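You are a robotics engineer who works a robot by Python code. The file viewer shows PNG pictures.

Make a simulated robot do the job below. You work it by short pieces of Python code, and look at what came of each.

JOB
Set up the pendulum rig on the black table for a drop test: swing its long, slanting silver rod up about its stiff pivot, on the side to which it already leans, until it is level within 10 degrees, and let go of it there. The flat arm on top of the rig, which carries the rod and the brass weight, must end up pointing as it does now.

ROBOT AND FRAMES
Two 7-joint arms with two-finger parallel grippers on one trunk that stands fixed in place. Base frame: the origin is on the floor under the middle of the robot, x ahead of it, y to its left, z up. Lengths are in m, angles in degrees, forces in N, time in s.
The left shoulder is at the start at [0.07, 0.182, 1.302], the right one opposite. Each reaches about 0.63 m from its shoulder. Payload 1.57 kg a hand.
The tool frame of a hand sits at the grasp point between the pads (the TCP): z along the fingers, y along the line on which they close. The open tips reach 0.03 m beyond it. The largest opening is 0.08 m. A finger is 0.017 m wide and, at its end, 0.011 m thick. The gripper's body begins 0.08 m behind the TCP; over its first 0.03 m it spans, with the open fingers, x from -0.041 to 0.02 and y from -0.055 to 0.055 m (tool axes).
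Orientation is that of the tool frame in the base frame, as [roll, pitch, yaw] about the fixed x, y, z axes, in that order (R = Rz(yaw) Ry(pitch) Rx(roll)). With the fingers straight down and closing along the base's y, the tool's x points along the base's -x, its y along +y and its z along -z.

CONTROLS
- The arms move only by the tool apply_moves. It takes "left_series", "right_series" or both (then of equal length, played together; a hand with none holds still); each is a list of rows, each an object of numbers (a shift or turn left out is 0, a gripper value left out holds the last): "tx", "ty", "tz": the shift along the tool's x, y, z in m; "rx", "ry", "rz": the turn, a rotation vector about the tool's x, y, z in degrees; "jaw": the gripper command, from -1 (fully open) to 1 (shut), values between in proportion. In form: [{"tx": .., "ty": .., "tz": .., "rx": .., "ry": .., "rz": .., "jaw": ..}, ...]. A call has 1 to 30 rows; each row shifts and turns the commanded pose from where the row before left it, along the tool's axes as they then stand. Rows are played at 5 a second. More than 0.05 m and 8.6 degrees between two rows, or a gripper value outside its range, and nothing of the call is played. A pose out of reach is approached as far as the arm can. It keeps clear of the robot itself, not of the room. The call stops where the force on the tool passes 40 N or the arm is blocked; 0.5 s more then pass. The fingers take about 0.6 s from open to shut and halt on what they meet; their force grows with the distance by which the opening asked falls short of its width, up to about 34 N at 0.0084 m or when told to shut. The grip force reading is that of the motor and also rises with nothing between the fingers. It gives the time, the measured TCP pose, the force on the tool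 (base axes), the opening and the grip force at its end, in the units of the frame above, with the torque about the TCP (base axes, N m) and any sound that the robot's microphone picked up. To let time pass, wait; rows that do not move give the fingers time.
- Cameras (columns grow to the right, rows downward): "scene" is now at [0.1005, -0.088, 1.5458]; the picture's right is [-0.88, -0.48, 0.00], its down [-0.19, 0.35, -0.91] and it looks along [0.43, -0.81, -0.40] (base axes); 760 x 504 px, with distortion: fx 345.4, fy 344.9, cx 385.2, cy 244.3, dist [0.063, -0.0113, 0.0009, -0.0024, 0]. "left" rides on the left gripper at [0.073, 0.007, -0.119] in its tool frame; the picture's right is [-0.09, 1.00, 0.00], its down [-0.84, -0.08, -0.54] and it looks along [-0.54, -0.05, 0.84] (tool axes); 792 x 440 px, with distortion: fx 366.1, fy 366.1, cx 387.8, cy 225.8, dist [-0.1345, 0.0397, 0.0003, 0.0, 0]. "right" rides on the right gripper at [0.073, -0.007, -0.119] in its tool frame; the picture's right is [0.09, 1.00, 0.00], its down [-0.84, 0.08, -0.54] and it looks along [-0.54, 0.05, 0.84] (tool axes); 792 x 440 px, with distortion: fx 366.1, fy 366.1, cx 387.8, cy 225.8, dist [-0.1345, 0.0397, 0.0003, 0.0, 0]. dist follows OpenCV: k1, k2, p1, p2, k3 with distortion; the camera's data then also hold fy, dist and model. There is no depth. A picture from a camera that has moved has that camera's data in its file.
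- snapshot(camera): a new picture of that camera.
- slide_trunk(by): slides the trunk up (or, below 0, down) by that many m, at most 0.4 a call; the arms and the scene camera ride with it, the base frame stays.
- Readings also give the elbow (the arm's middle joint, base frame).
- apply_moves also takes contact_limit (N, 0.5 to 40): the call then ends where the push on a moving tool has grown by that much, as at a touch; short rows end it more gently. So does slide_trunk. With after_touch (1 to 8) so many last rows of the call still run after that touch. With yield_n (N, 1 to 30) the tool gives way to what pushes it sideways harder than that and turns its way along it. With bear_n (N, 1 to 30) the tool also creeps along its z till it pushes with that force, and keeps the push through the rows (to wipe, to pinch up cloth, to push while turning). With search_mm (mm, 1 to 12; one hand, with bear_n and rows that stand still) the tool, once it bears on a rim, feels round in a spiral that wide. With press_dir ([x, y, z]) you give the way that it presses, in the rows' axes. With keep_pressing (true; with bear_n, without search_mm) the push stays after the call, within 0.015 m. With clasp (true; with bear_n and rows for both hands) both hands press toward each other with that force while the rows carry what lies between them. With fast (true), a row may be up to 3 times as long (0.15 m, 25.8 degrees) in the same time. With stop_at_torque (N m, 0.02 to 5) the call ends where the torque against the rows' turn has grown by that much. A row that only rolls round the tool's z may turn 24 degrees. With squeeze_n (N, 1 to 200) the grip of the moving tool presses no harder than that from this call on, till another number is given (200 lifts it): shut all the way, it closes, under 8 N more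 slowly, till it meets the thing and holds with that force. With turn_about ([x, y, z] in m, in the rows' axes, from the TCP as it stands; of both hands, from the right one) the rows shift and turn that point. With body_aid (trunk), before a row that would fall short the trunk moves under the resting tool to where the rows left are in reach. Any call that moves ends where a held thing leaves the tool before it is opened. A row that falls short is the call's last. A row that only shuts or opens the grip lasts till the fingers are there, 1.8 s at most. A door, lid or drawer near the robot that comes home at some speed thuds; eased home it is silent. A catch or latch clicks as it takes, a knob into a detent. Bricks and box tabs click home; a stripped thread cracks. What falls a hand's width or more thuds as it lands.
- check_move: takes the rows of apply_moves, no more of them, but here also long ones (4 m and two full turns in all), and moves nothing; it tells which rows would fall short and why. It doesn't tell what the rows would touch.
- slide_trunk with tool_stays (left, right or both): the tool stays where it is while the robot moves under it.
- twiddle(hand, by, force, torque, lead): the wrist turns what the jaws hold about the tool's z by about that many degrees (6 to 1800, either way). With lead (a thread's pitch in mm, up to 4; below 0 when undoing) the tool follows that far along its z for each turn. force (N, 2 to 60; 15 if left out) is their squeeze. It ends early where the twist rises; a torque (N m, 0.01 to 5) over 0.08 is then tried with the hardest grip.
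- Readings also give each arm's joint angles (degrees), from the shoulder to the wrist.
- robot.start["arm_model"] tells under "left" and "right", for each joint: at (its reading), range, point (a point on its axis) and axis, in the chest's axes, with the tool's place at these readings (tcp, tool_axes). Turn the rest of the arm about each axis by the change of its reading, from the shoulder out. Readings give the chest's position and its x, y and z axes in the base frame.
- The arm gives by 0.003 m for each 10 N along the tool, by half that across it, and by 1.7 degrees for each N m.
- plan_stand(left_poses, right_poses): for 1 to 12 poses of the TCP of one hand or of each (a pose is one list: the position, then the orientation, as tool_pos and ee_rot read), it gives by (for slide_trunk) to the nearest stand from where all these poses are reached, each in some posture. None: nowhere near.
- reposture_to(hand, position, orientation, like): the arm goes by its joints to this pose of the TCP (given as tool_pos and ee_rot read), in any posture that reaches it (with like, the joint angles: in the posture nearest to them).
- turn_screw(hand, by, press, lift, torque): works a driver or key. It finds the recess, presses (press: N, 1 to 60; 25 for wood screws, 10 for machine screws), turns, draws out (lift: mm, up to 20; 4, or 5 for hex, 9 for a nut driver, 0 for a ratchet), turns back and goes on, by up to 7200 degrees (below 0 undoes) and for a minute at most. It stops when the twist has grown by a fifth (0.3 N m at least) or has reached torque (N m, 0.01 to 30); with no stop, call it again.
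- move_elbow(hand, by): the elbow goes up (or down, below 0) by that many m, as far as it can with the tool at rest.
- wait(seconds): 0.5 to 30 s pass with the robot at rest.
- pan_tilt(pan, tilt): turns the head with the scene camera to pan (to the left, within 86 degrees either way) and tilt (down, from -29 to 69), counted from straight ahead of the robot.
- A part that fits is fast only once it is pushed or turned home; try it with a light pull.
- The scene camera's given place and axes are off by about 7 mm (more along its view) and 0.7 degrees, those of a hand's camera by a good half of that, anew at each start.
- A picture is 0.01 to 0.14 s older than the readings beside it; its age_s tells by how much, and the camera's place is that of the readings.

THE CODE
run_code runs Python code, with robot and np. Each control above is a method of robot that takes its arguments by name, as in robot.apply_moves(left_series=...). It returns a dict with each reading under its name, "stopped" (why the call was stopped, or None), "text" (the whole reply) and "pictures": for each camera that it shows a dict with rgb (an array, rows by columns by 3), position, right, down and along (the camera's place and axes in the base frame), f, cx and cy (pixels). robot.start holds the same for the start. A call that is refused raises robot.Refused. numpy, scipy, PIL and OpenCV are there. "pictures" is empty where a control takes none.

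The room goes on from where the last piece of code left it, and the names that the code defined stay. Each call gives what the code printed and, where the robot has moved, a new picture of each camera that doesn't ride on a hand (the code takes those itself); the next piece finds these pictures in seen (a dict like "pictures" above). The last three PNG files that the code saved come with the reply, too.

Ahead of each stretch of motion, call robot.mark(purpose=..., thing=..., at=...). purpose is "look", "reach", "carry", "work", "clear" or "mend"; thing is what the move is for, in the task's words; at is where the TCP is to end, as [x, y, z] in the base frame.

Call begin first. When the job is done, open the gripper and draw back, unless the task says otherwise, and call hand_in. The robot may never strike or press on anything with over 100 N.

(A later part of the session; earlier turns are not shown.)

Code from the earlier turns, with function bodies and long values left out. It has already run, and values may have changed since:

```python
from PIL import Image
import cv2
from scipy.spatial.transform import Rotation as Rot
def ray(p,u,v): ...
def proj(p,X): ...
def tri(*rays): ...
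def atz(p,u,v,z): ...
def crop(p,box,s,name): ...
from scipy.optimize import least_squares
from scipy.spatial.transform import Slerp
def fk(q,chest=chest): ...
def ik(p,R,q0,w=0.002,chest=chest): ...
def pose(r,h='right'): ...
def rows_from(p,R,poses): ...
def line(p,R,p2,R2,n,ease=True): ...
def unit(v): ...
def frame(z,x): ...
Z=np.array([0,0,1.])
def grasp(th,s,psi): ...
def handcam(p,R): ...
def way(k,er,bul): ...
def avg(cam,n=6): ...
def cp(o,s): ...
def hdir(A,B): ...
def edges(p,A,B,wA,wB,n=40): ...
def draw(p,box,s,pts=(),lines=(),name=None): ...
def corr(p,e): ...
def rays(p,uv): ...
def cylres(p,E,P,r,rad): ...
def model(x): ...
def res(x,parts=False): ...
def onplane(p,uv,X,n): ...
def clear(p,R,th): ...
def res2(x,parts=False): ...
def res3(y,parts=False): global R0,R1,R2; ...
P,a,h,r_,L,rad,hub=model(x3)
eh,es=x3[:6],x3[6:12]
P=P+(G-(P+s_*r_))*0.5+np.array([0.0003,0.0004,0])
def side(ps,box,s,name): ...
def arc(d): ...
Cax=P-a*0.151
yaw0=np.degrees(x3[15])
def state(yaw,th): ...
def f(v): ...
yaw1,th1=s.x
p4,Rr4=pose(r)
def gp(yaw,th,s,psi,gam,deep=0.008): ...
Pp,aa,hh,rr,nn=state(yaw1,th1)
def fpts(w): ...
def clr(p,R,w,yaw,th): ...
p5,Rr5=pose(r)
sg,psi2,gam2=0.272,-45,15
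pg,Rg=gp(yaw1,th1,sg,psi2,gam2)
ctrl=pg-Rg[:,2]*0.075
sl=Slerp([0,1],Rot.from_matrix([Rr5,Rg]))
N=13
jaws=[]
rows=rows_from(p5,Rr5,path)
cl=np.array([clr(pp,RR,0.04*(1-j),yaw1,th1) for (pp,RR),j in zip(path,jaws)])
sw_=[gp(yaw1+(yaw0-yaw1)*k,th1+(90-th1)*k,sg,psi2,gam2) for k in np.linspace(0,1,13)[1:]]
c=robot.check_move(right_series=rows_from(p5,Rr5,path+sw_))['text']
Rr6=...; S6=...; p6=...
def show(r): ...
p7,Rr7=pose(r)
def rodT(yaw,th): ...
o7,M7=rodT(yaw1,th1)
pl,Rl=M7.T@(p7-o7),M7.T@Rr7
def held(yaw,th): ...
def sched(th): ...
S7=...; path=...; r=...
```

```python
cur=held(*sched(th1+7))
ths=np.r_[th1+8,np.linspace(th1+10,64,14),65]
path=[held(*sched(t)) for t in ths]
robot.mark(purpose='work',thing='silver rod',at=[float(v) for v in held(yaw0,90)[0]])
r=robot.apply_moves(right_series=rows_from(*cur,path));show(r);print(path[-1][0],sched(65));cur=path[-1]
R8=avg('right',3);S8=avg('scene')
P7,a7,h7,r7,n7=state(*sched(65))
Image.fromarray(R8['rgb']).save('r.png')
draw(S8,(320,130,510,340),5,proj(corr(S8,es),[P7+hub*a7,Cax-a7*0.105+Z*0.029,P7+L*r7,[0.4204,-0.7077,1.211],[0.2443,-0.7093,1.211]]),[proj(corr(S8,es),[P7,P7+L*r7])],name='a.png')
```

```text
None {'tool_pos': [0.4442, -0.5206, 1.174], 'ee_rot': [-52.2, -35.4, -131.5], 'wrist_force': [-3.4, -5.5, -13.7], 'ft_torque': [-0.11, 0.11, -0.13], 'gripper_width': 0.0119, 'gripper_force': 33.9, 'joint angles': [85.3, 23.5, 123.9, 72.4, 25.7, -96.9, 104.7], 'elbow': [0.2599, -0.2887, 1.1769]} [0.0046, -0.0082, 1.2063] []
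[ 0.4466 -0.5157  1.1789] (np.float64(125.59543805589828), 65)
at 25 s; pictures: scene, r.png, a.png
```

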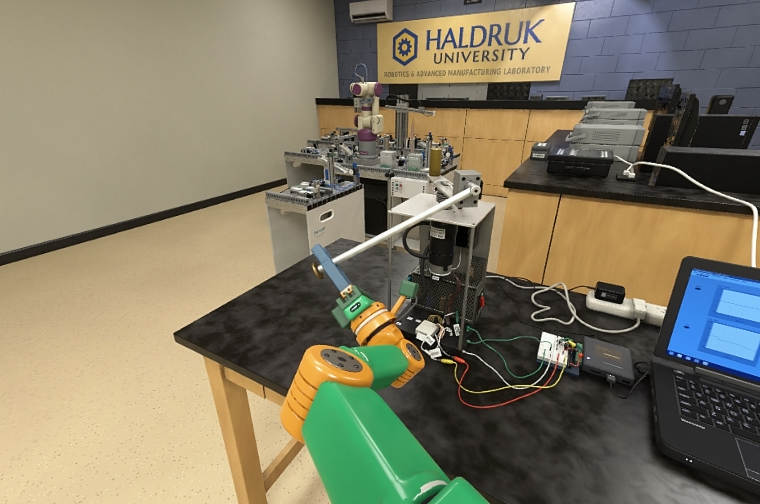

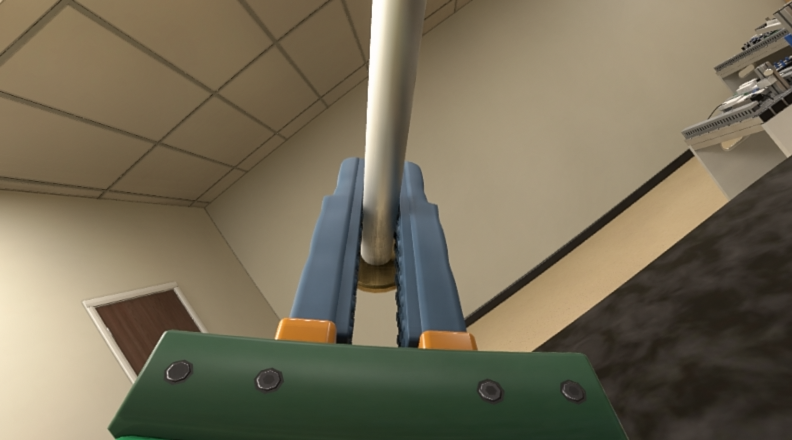

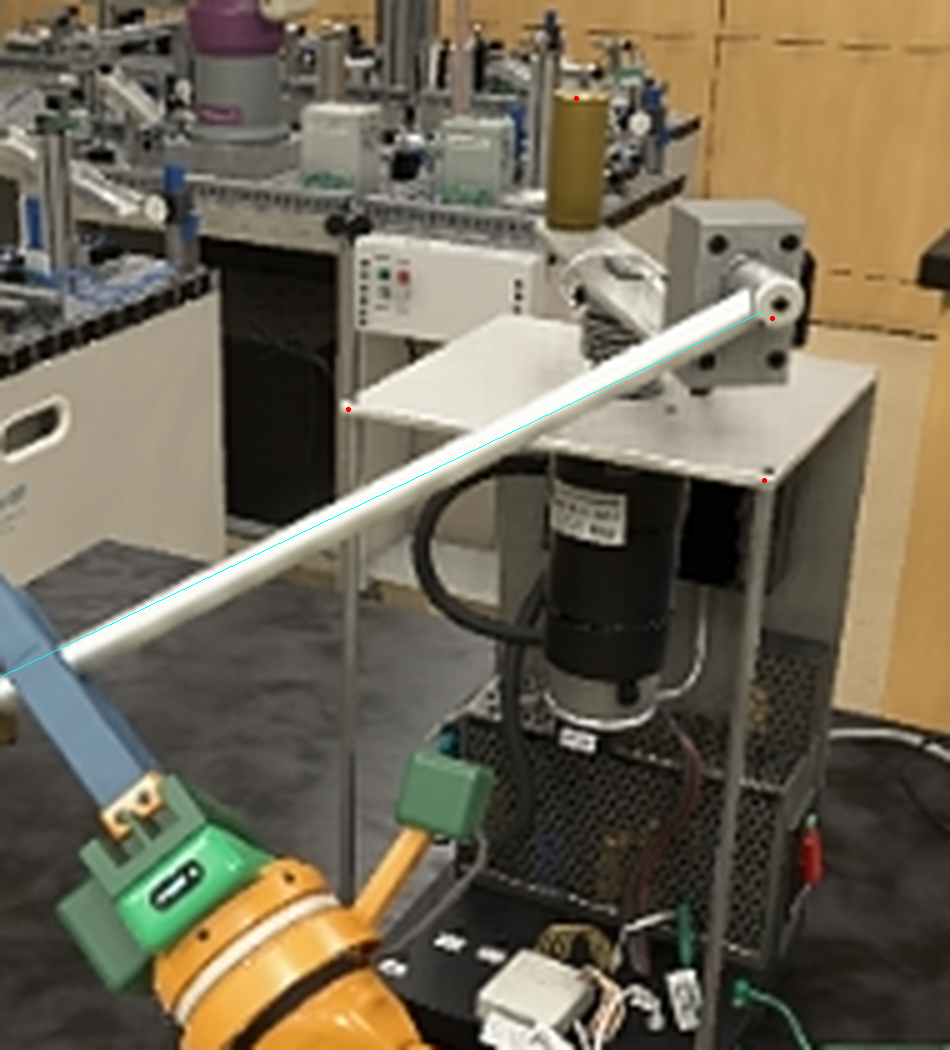

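```python
yaw8=sched(65)[0];thE=92.0;yawE=yaw0-0.7
ths=np.r_[66,np.linspace(68.3,91,11),thE]
path=[held(yaw8+(yawE-yaw8)*(t-65)/(thE-65),t) for t in ths]
robot.mark(purpose='work',thing='silver rod',at=[float(v) for v in path[-1][0]])
r=robot.apply_moves(right_series=rows_from(*cur,path));show(r);print(path[-1][0]);cur=path[-1]
R9=avg('right',3);S9=avg('scene')
P7,a7,h7,r7,n7=state(yaw0,90)
Image.fromarray(R9['rgb']).save('r.png')
draw(S9,(280,130,510,280),6,proj(corr(S9,es),[P7+hub*a7,Cax-a7*0.105+Z*0.029,P7+L*r7,[0.4204,-0.7077,1.211],[0.2443,-0.7093,1.211]]),[proj(corr(S9,es),[P7,P7+L*r7])],name='a.png')
```

```text
None {'tool_pos': [0.4143, -0.4893, 1.2994], 'ee_rot': [-46.1, -8.9, -124.1], 'wrist_force': [-2.2, -7.1, -13.8], 'ft_torque': [-0.16, 0.17, -0.03], 'gripper_width': 0.0119, 'gripper_force': 34.5, 'joint angles': [110.8, 11.0, 119.9, 97.6, 25.9, -101.7, 130.3], 'elbow': [0.2691, -0.2413, 1.2681]} [0.0045, -0.0091, 1.2038] []
[ 0.4164 -0.4835  1.3055]
at 28 s; pictures: scene, r.png, a.png
```

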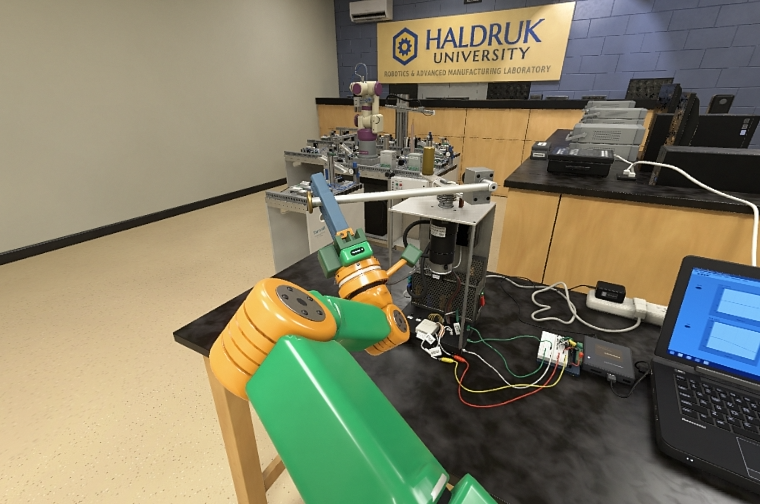

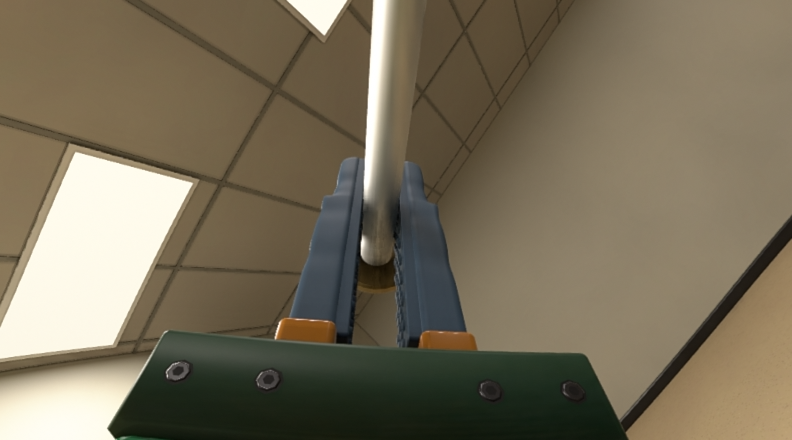

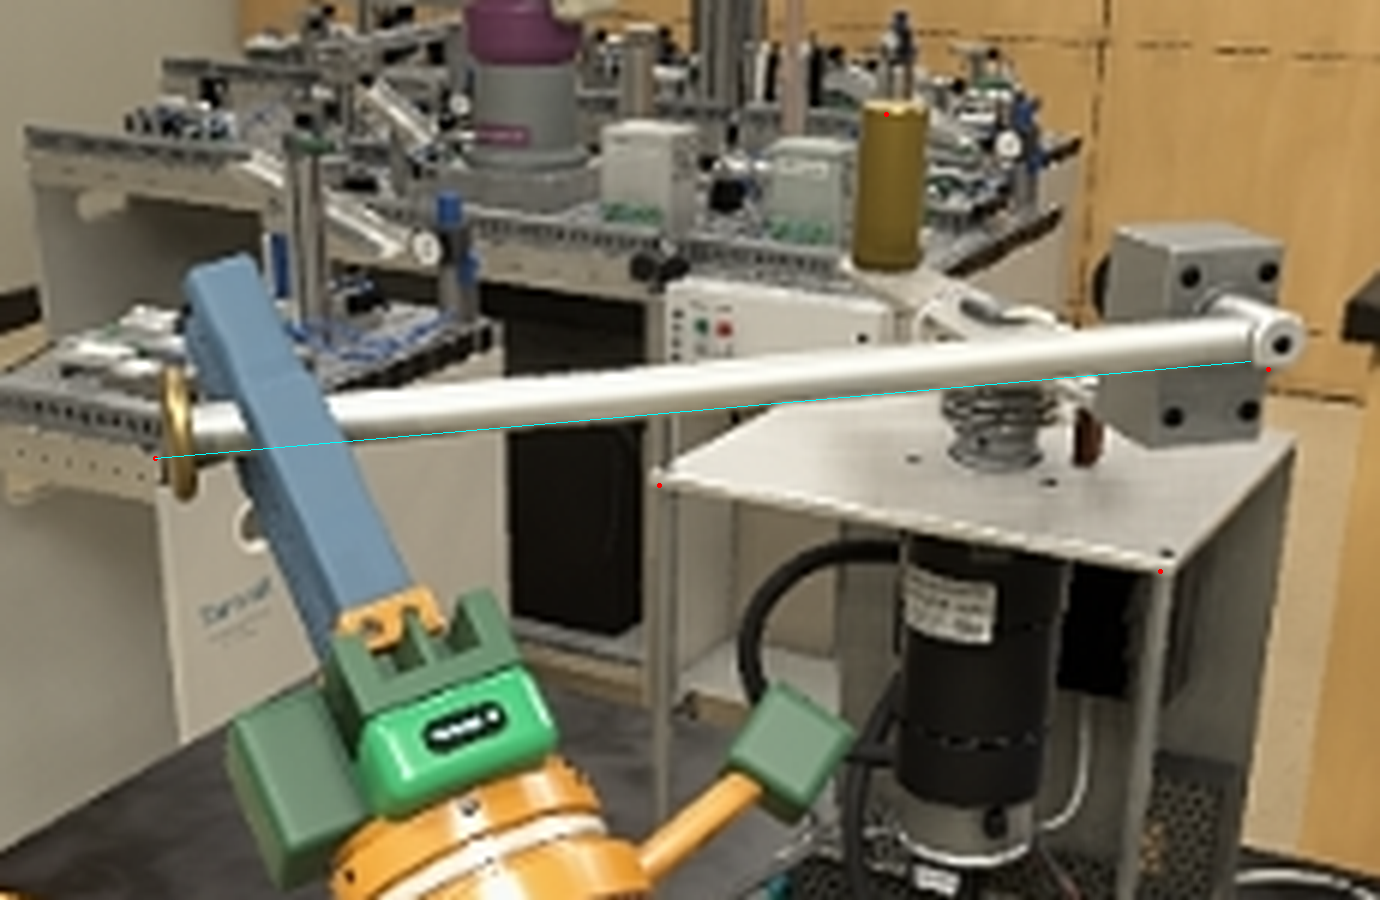

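```python
def match(A,B,uv,w=7,sr=12):
    ga,gb=[cv2.cvtColor(p['rgb'],cv2.COLOR_RGB2GRAY).astype(np.float32) for p in (A,B)]
    k=8;ta=cv2.resize(ga[uv[1]-w:uv[1]+w+1,uv[0]-w:uv[0]+w+1],None,fx=k,fy=k,interpolation=cv2.INTER_CUBIC)
    tb=cv2.resize(gb[uv[1]-w-sr:uv[1]+w+sr+1,uv[0]-w-sr:uv[0]+w+sr+1],None,fx=k,fy=k,interpolation=cv2.INTER_CUBIC)
    m=cv2.matchTemplate(tb,ta,cv2.TM_CCOEFF_NORMED);_,v,_,l=cv2.minMaxLoc(m);return np.array(l)/k-sr,v
for nm,uv,z in (('plate R',(474,225),1.211),('motor label',(438,234),1.17),('enc label',(435,278),1.045),('red switch',(481,301),0.95),('base R',(462,345),0.91),('breadboard',(552,348),0.9),('adapter',(608,292),0.94),('sign',(450,48),1.75)):
    X=atz(corr(S6,es),*uv,z) if nm!='sign' else ray(corr(S6,es),*uv)[0]+6*ray(corr(S6,es),*uv)[1]
    out=[]
    for S in (S7,S8,S9):
        d,v=match(S6,S,uv);out.append((np.round(uv+d-proj(corr(S,es),X)[0],1).tolist(),round(v,2)))
    print(nm,X.round(3),out)
side([S6,S9],(380,140,510,370),5,'a.png')
```

```text
plate R [ 0.243 -0.715  1.211] [([0.2, -0.4], 0.99), ([1.1, -1.9], 0.99), ([1.2, -2.8], 0.99)]
motor label [ 0.321 -0.734  1.17 ] [([0.2, -0.2], 0.97), ([0.7, -1.3], 0.96), ([1.1, -2.0], 0.98)]
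enc label [ 0.332 -0.767  1.045] [([-0.2, -0.2], 0.96), ([0.4, -1.0], 0.96), ([0.5, -1.6], 0.93)]
red switch [ 0.241 -0.873  0.95 ] [([-0.2, -0.1], 0.92), ([0.2, -0.1], 0.95), ([0.1, -0.3], 0.87)]
base R [ 0.245 -0.733  0.91 ] [([-0.1, -0.0], 0.96), ([0.2, -0.7], 0.97), ([0.0, -1.3], 0.93)]
breadboard [ 0.065 -0.838  0.9  ] [([0.1, 0.0], 0.91), ([0.2, 0.0], 0.91), ([0.1, -0.0], 0.95)]
adapter [-0.042 -1.103  0.94 ] [([-0.1, 0.0], 0.92), ([0.3, 0.2], 0.94), ([0.1, 0.1], 0.96)]
sign [ 2.091 -5.722  1.991] [([-0.1, -0.1], 0.98), ([-0.0, 0.2], 0.98), ([-0.0, 0.2], 0.98)]
at 28 s; pictures: a.png
```

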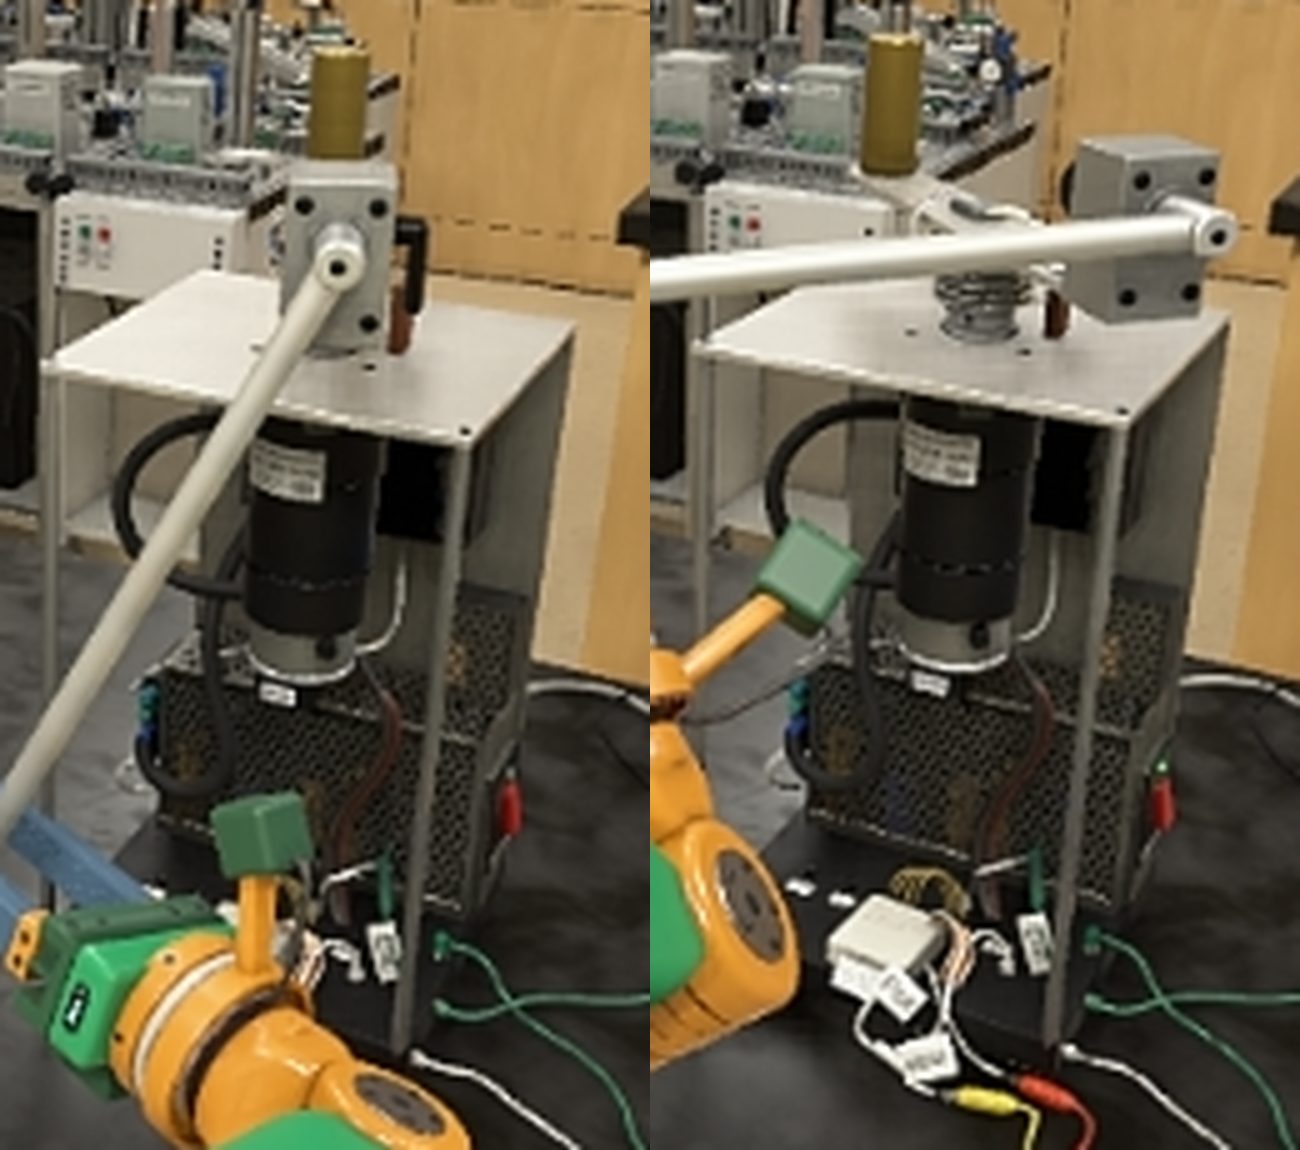

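```python
c9=cp((280,130),6);SC9=corr(S9,es);SC6=corr(S6,es)
ref=[(atz(SC6,*uv,z),np.array(uv)+match(S6,S9,uv)[0]) for uv,z in (((474,225),1.211),((438,234),1.17),((435,278),1.045),((481,301),0.95),((462,345),0.91))]
E_=np.array([0.33,-0.92,0.888])
def f(v):
    Q=Rot.from_rotvec(np.radians([v[2],v[3],0])).as_matrix();T=lambda X:E_+Q@(X-E_)
    Pp,aa,hh,rr,nn=state(v[0],v[1])
    return np.r_[proj(SC9,T(Pp+hub*aa))[0]-c9(1282,345),proj(SC9,T(Cax-aa*0.105+Z*0.029))[0]-c9(892,106),proj(SC9,T(Pp+L*rr))[0]-c9(183,432),np.concatenate([proj(SC9,T(X))[0]-uv for X,uv in ref])]
s=least_squares(f,[yaw0,90,1,0]);print(s.x,s.fun.round(1),yaw0)
tgt=held(yaw0,s.x[1]);print(tgt[0],cur[0])
if np.linalg.norm(tgt[0]-cur[0])<0.02:
    robot.mark(purpose='work',thing='silver rod',at=[float(v) for v in tgt[0]])
    r=robot.apply_moves(right_series=rows_from(*cur,line(*cur,*tgt,6)));show(r);cur=tgt
    S10=avg('scene')
    for uv,z in (((474,225),1.211),((438,234),1.17),((435,278),1.045),((462,345),0.91)):
        print(uv+match(S6,S10,uv)[0]-proj(corr(S10,es),atz(SC6,*uv,z))[0])
    draw(S10,(280,130,510,280),6,proj(corr(S10,es),[P7+hub*a7,Cax-a7*0.105+Z*0.029,P7+L*r7,[0.4204,-0.7077,1.211],[0.2443,-0.7093,1.211]]),[proj(corr(S10,es),[P7,P7+L*r7])],name='a.png')
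```

```text
[136.4967  89.3969   1.0747  -0.0156] [ 0.2  0.2  0.   0.3 -0.1  0.  -0.1 -0.1 -0.  -0.3  0.  -0.   0.1 -0.2
  0.2 -0.1] 135.8991053833627
[ 0.4131 -0.4821  1.293 ] [ 0.4164 -0.4835  1.3055]
None {'tool_pos': [0.412, -0.4802, 1.292], 'ee_rot': [-46.0, -11.0, -123.3], 'wrist_force': [0.1, 3.8, -4.6], 'ft_torque': [0.03, -0.19, -0.04], 'gripper_width': 0.0119, 'gripper_force': 33.7, 'joint angles': [108.4, 12.8, 120.0, 96.4, 25.9, -103.9, 130.5], 'elbow': [0.2698, -0.2517, 1.2573]} [0.0041, -0.0004, 1.2035] []
[ 0.2122 -0.235 ]
[-0.0565 -0.1646]
[ 0.0191 -0.1309]
[ 0.1413 -0.1367]
at 30 s; pictures: scene, a.png
```

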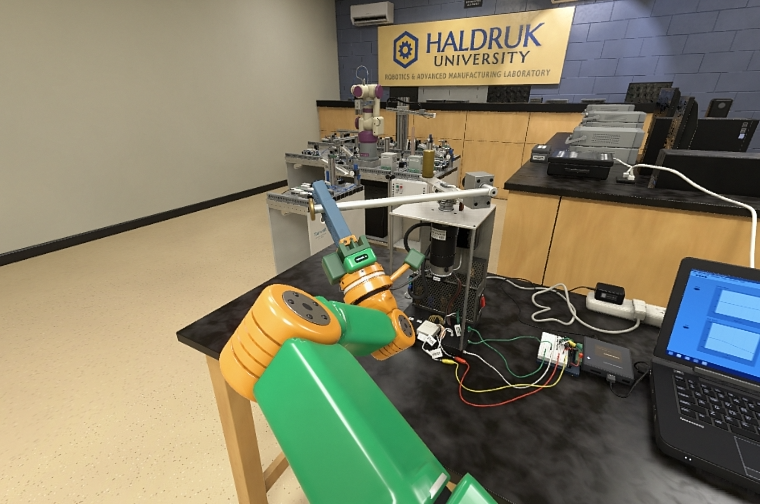

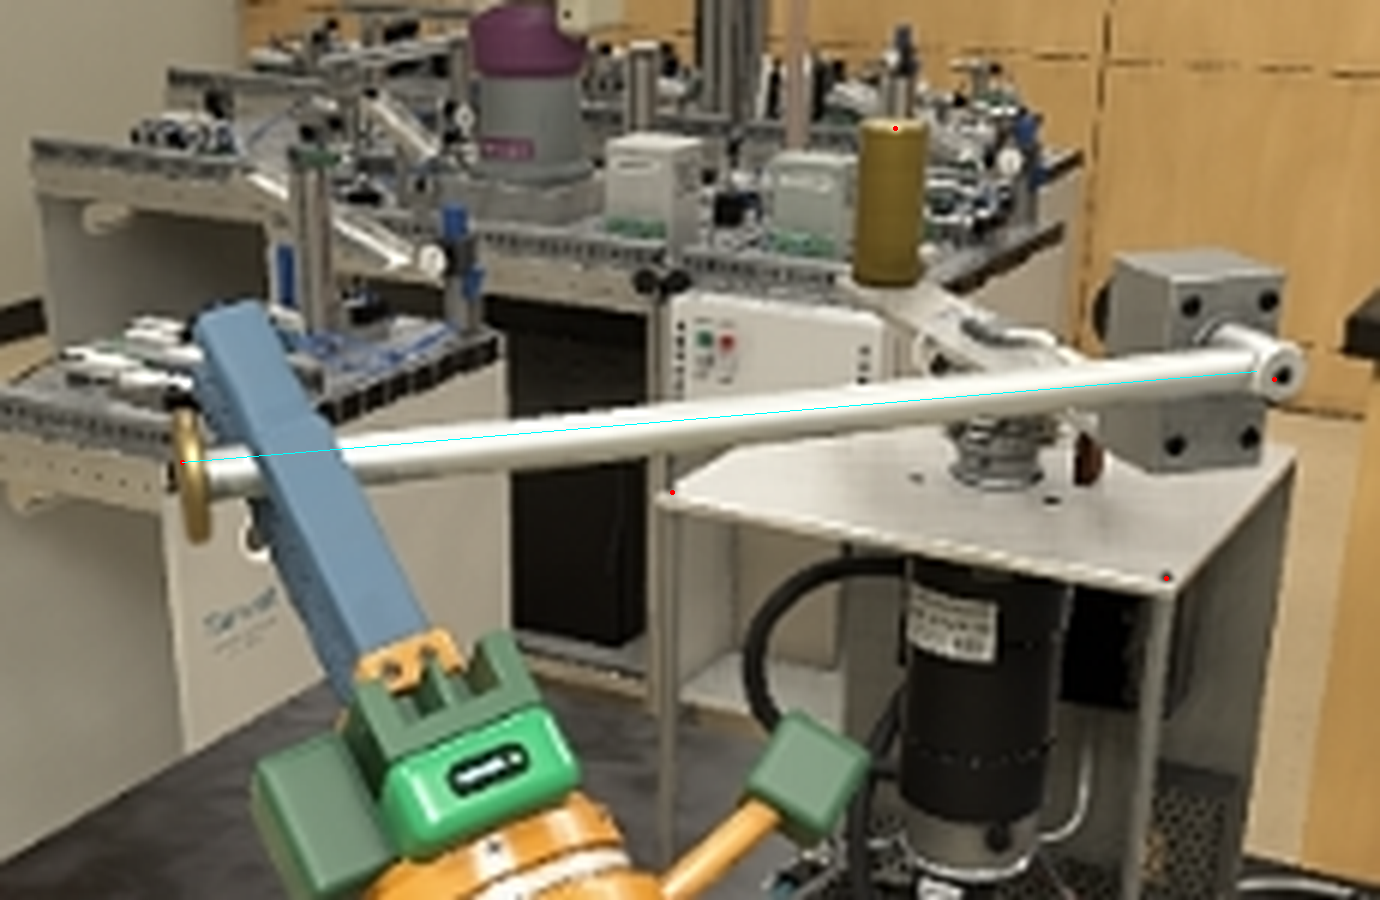

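```python
p10,Rr10=pose(r)
pa=p10+np.array([0,0.001,-0.002]);zt=Rr10[:,2]
path=[(pa,Rr10)]*4;jaws=[1,0.55,0.1,-0.5]
end=pa-zt*0.125+np.array([0.02,0.03,-0.02]);Rend=Rot.from_rotvec([0,0,np.radians(-12)]).as_matrix()@Rot.from_rotvec(unit(np.cross(zt,-Z))*np.radians(12)).as_matrix()@Rr10
ctrl=pa-zt*0.08;sl=Slerp([0,1],Rot.from_matrix([Rr10,Rend]));N=9
for i in range(1,N+1):
    k=i/N;k=0.4*k+0.6*(3*k**2-2*k**3)
    path.append(((1-k)**2*pa+2*k*(1-k)*ctrl+k**2*end,sl(min(1,k**2)).as_matrix()));jaws.append(-1)
rows=rows_from(p10,Rr10,path)
for k,j in zip(rows,jaws): k['jaw']=j
cl=np.array([clr(pp,RR,0.06,yaw0+0.5,89.3) for pp,RR in path[4:]]);print(cl.T,end)
c=robot.check_move(right_series=rows)['text'];print(c)
if 'every row' in c and cl.min()>0.008:
    robot.mark(purpose='clear',thing='silver rod',at=[float(v) for v in end])
    r=robot.apply_moves(right_series=rows);show(r)
    S11=avg('scene');R11=avg('right',3);Image.fromarray(R11['rgb']).save('r.png')
    draw(S11,(280,130,510,280),6,proj(corr(S11,es),[P7+hub*a7,Cax-a7*0.105+Z*0.029,P7+L*r7,[0.4204,-0.7077,1.211],[0.2443,-0.7093,1.211]]),[proj(corr(S11,es),[P7,P7+L*r7])],name='a.png')
```

```text
[[0.0233 0.0234 0.0231 0.0306 0.0444 0.0594 0.0731 0.0841 0.0909]
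 [0.0154 0.0147 0.0161 0.0248 0.0379 0.0521 0.0649 0.0748 0.081 ]
 [0.1768 0.1793 0.185  0.1943 0.2071 0.2223 0.2359 0.244  0.2495]] [ 0.3477 -0.4137  1.1848]
every row is in reach
None {'tool_pos': [0.3485, -0.4165, 1.1848], 'ee_rot': [-58.1, -13.2, -132.3], 'wrist_force': [0.4, 0.2, 0.1], 'ft_torque': [0.06, -0.03, 0.01], 'gripper_width': 0.0795, 'gripper_force': 0.1, 'joint angles': [83.8, -11.8, 125.5, 128.9, 58.4, -102.6, 144.7], 'elbow': [0.2846, -0.1539, 1.1674]} [0.004, 0.0001, 1.2045] []
at 33 s; pictures: scene, r.png, a.png
```

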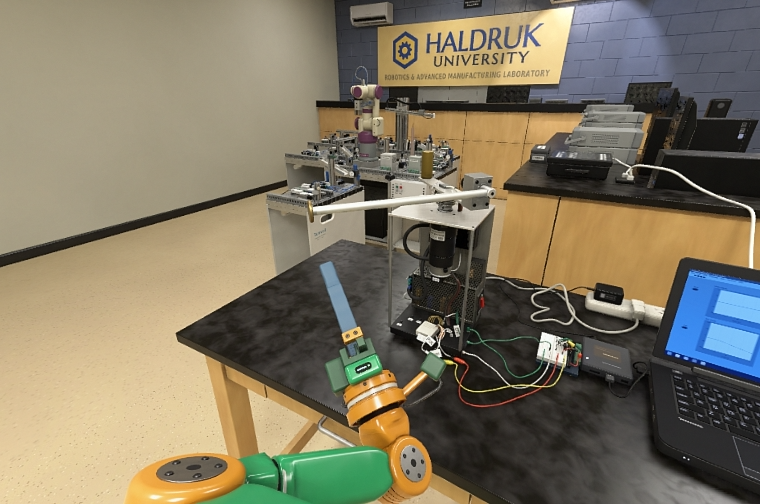

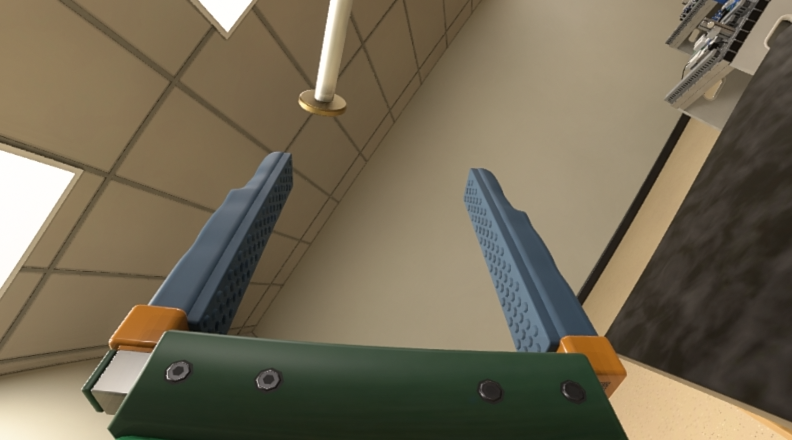

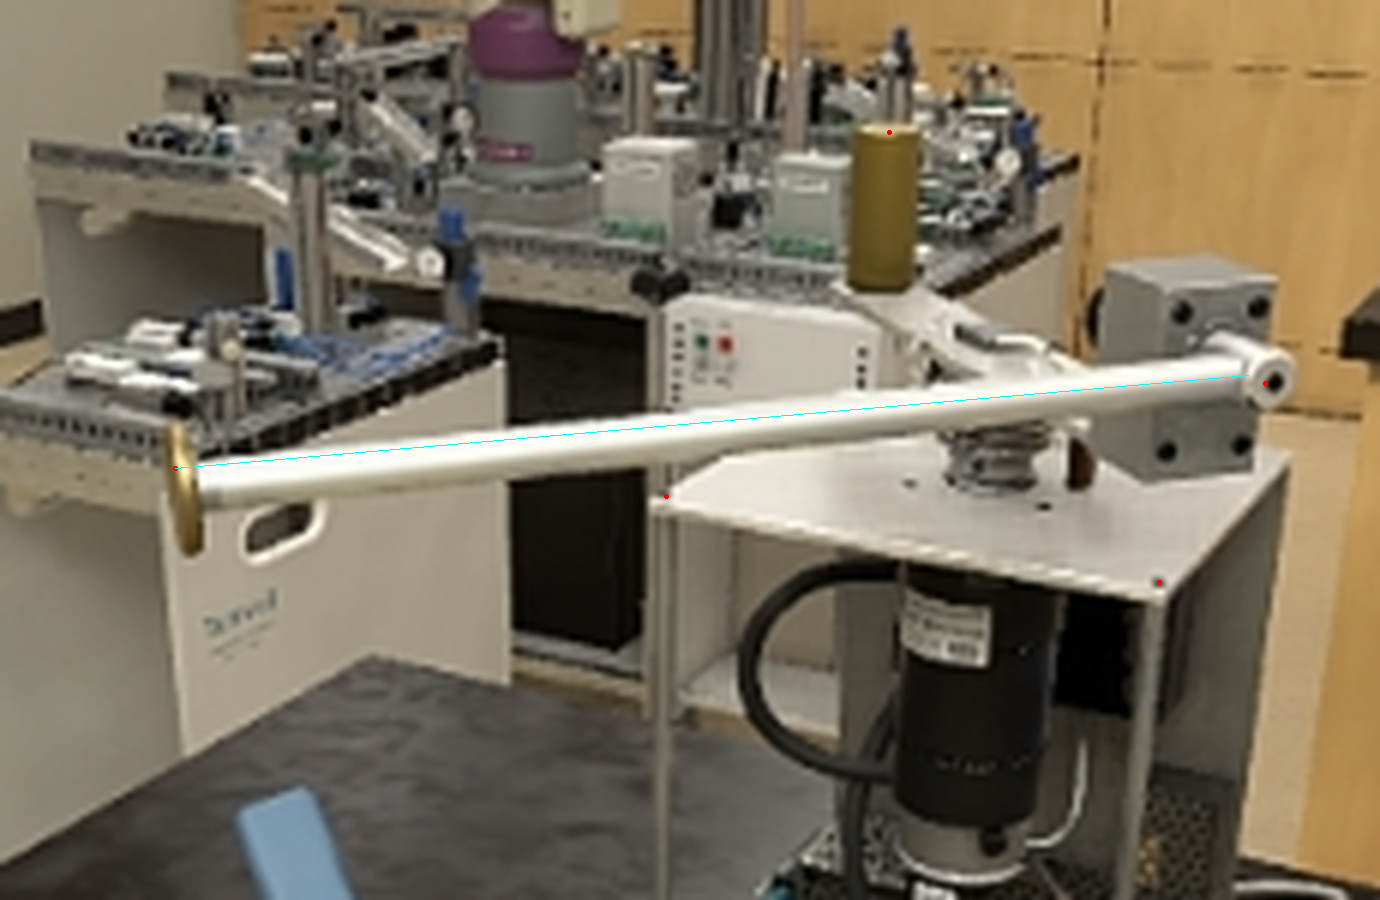

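```python
def meas(S,hubuv,brassuv,discuv):
    C=corr(S,es)
    def f(v):
        Pp,aa,hh,rr,nn=state(*v)
        return np.r_[proj(C,Pp+hub*aa)[0]-hubuv,proj(C,Cax-aa*0.105+Z*0.029)[0]-brassuv,proj(C,Pp+L*rr)[0]-discuv]
    s=least_squares(f,[yaw0,90]);return s.x,s.fun.round(1)
print('first heading',yaw0,'now',meas(S11,c9(1273,382),c9(887,132),c9(188,488)))
X,e=tri(ray(corr(S11,es),*c9(188,488)),ray(corr(R11,eh),323,101));print('disc',X,e,'slope',np.degrees(np.arcsin((X[2]-P[2])/L)))
robot.wait(seconds=10);S12=avg('scene')
for uv in ((311,211),(492,193),(428,155)): print(match(S11,S12,uv))
for uv,z in (((474,225),1.211),((438,234),1.17),((462,345),0.91),((552,348),0.9)):
    print(uv+match(S6,S12,uv)[0]-proj(corr(S12,es),atz(SC6,*uv,z))[0])
```

```text
first heading 135.8991053833627 now (array([136.6915,  89.2668]), array([-0. ,  0.2, -0.2,  0.1, -0. ,  0. ]))
disc [ 0.4234 -0.4619  1.2849] [6.0653830174179194e-05, 6.065383017415521e-05] slope -0.8266350848087226
(array([0., 0.]), 0.997234582901001)
(array([0., 0.]), 0.9954087138175964)
(array([0., 0.]), 0.9856247305870056)
[-0.134   0.2672]
[-0.0892 -0.0176]
[-0.0895 -0.1278]
[0.1225 0.0796]
at 43 s; pictures: scene
```

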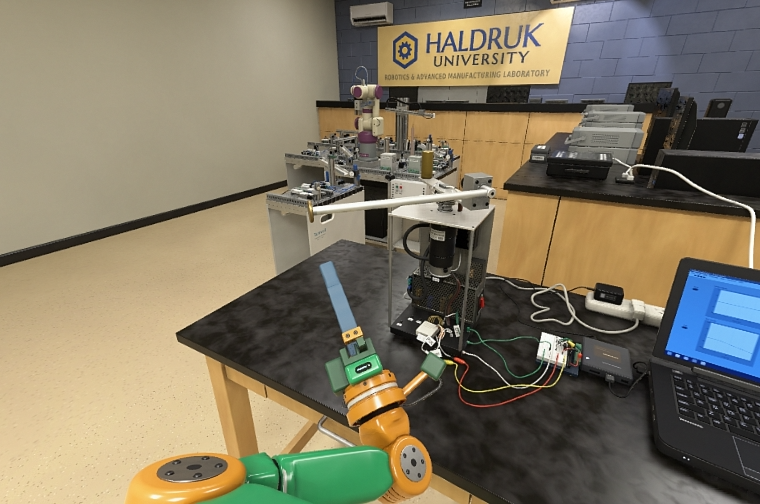

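Request:
hand_in()

```text
Handed in.
```

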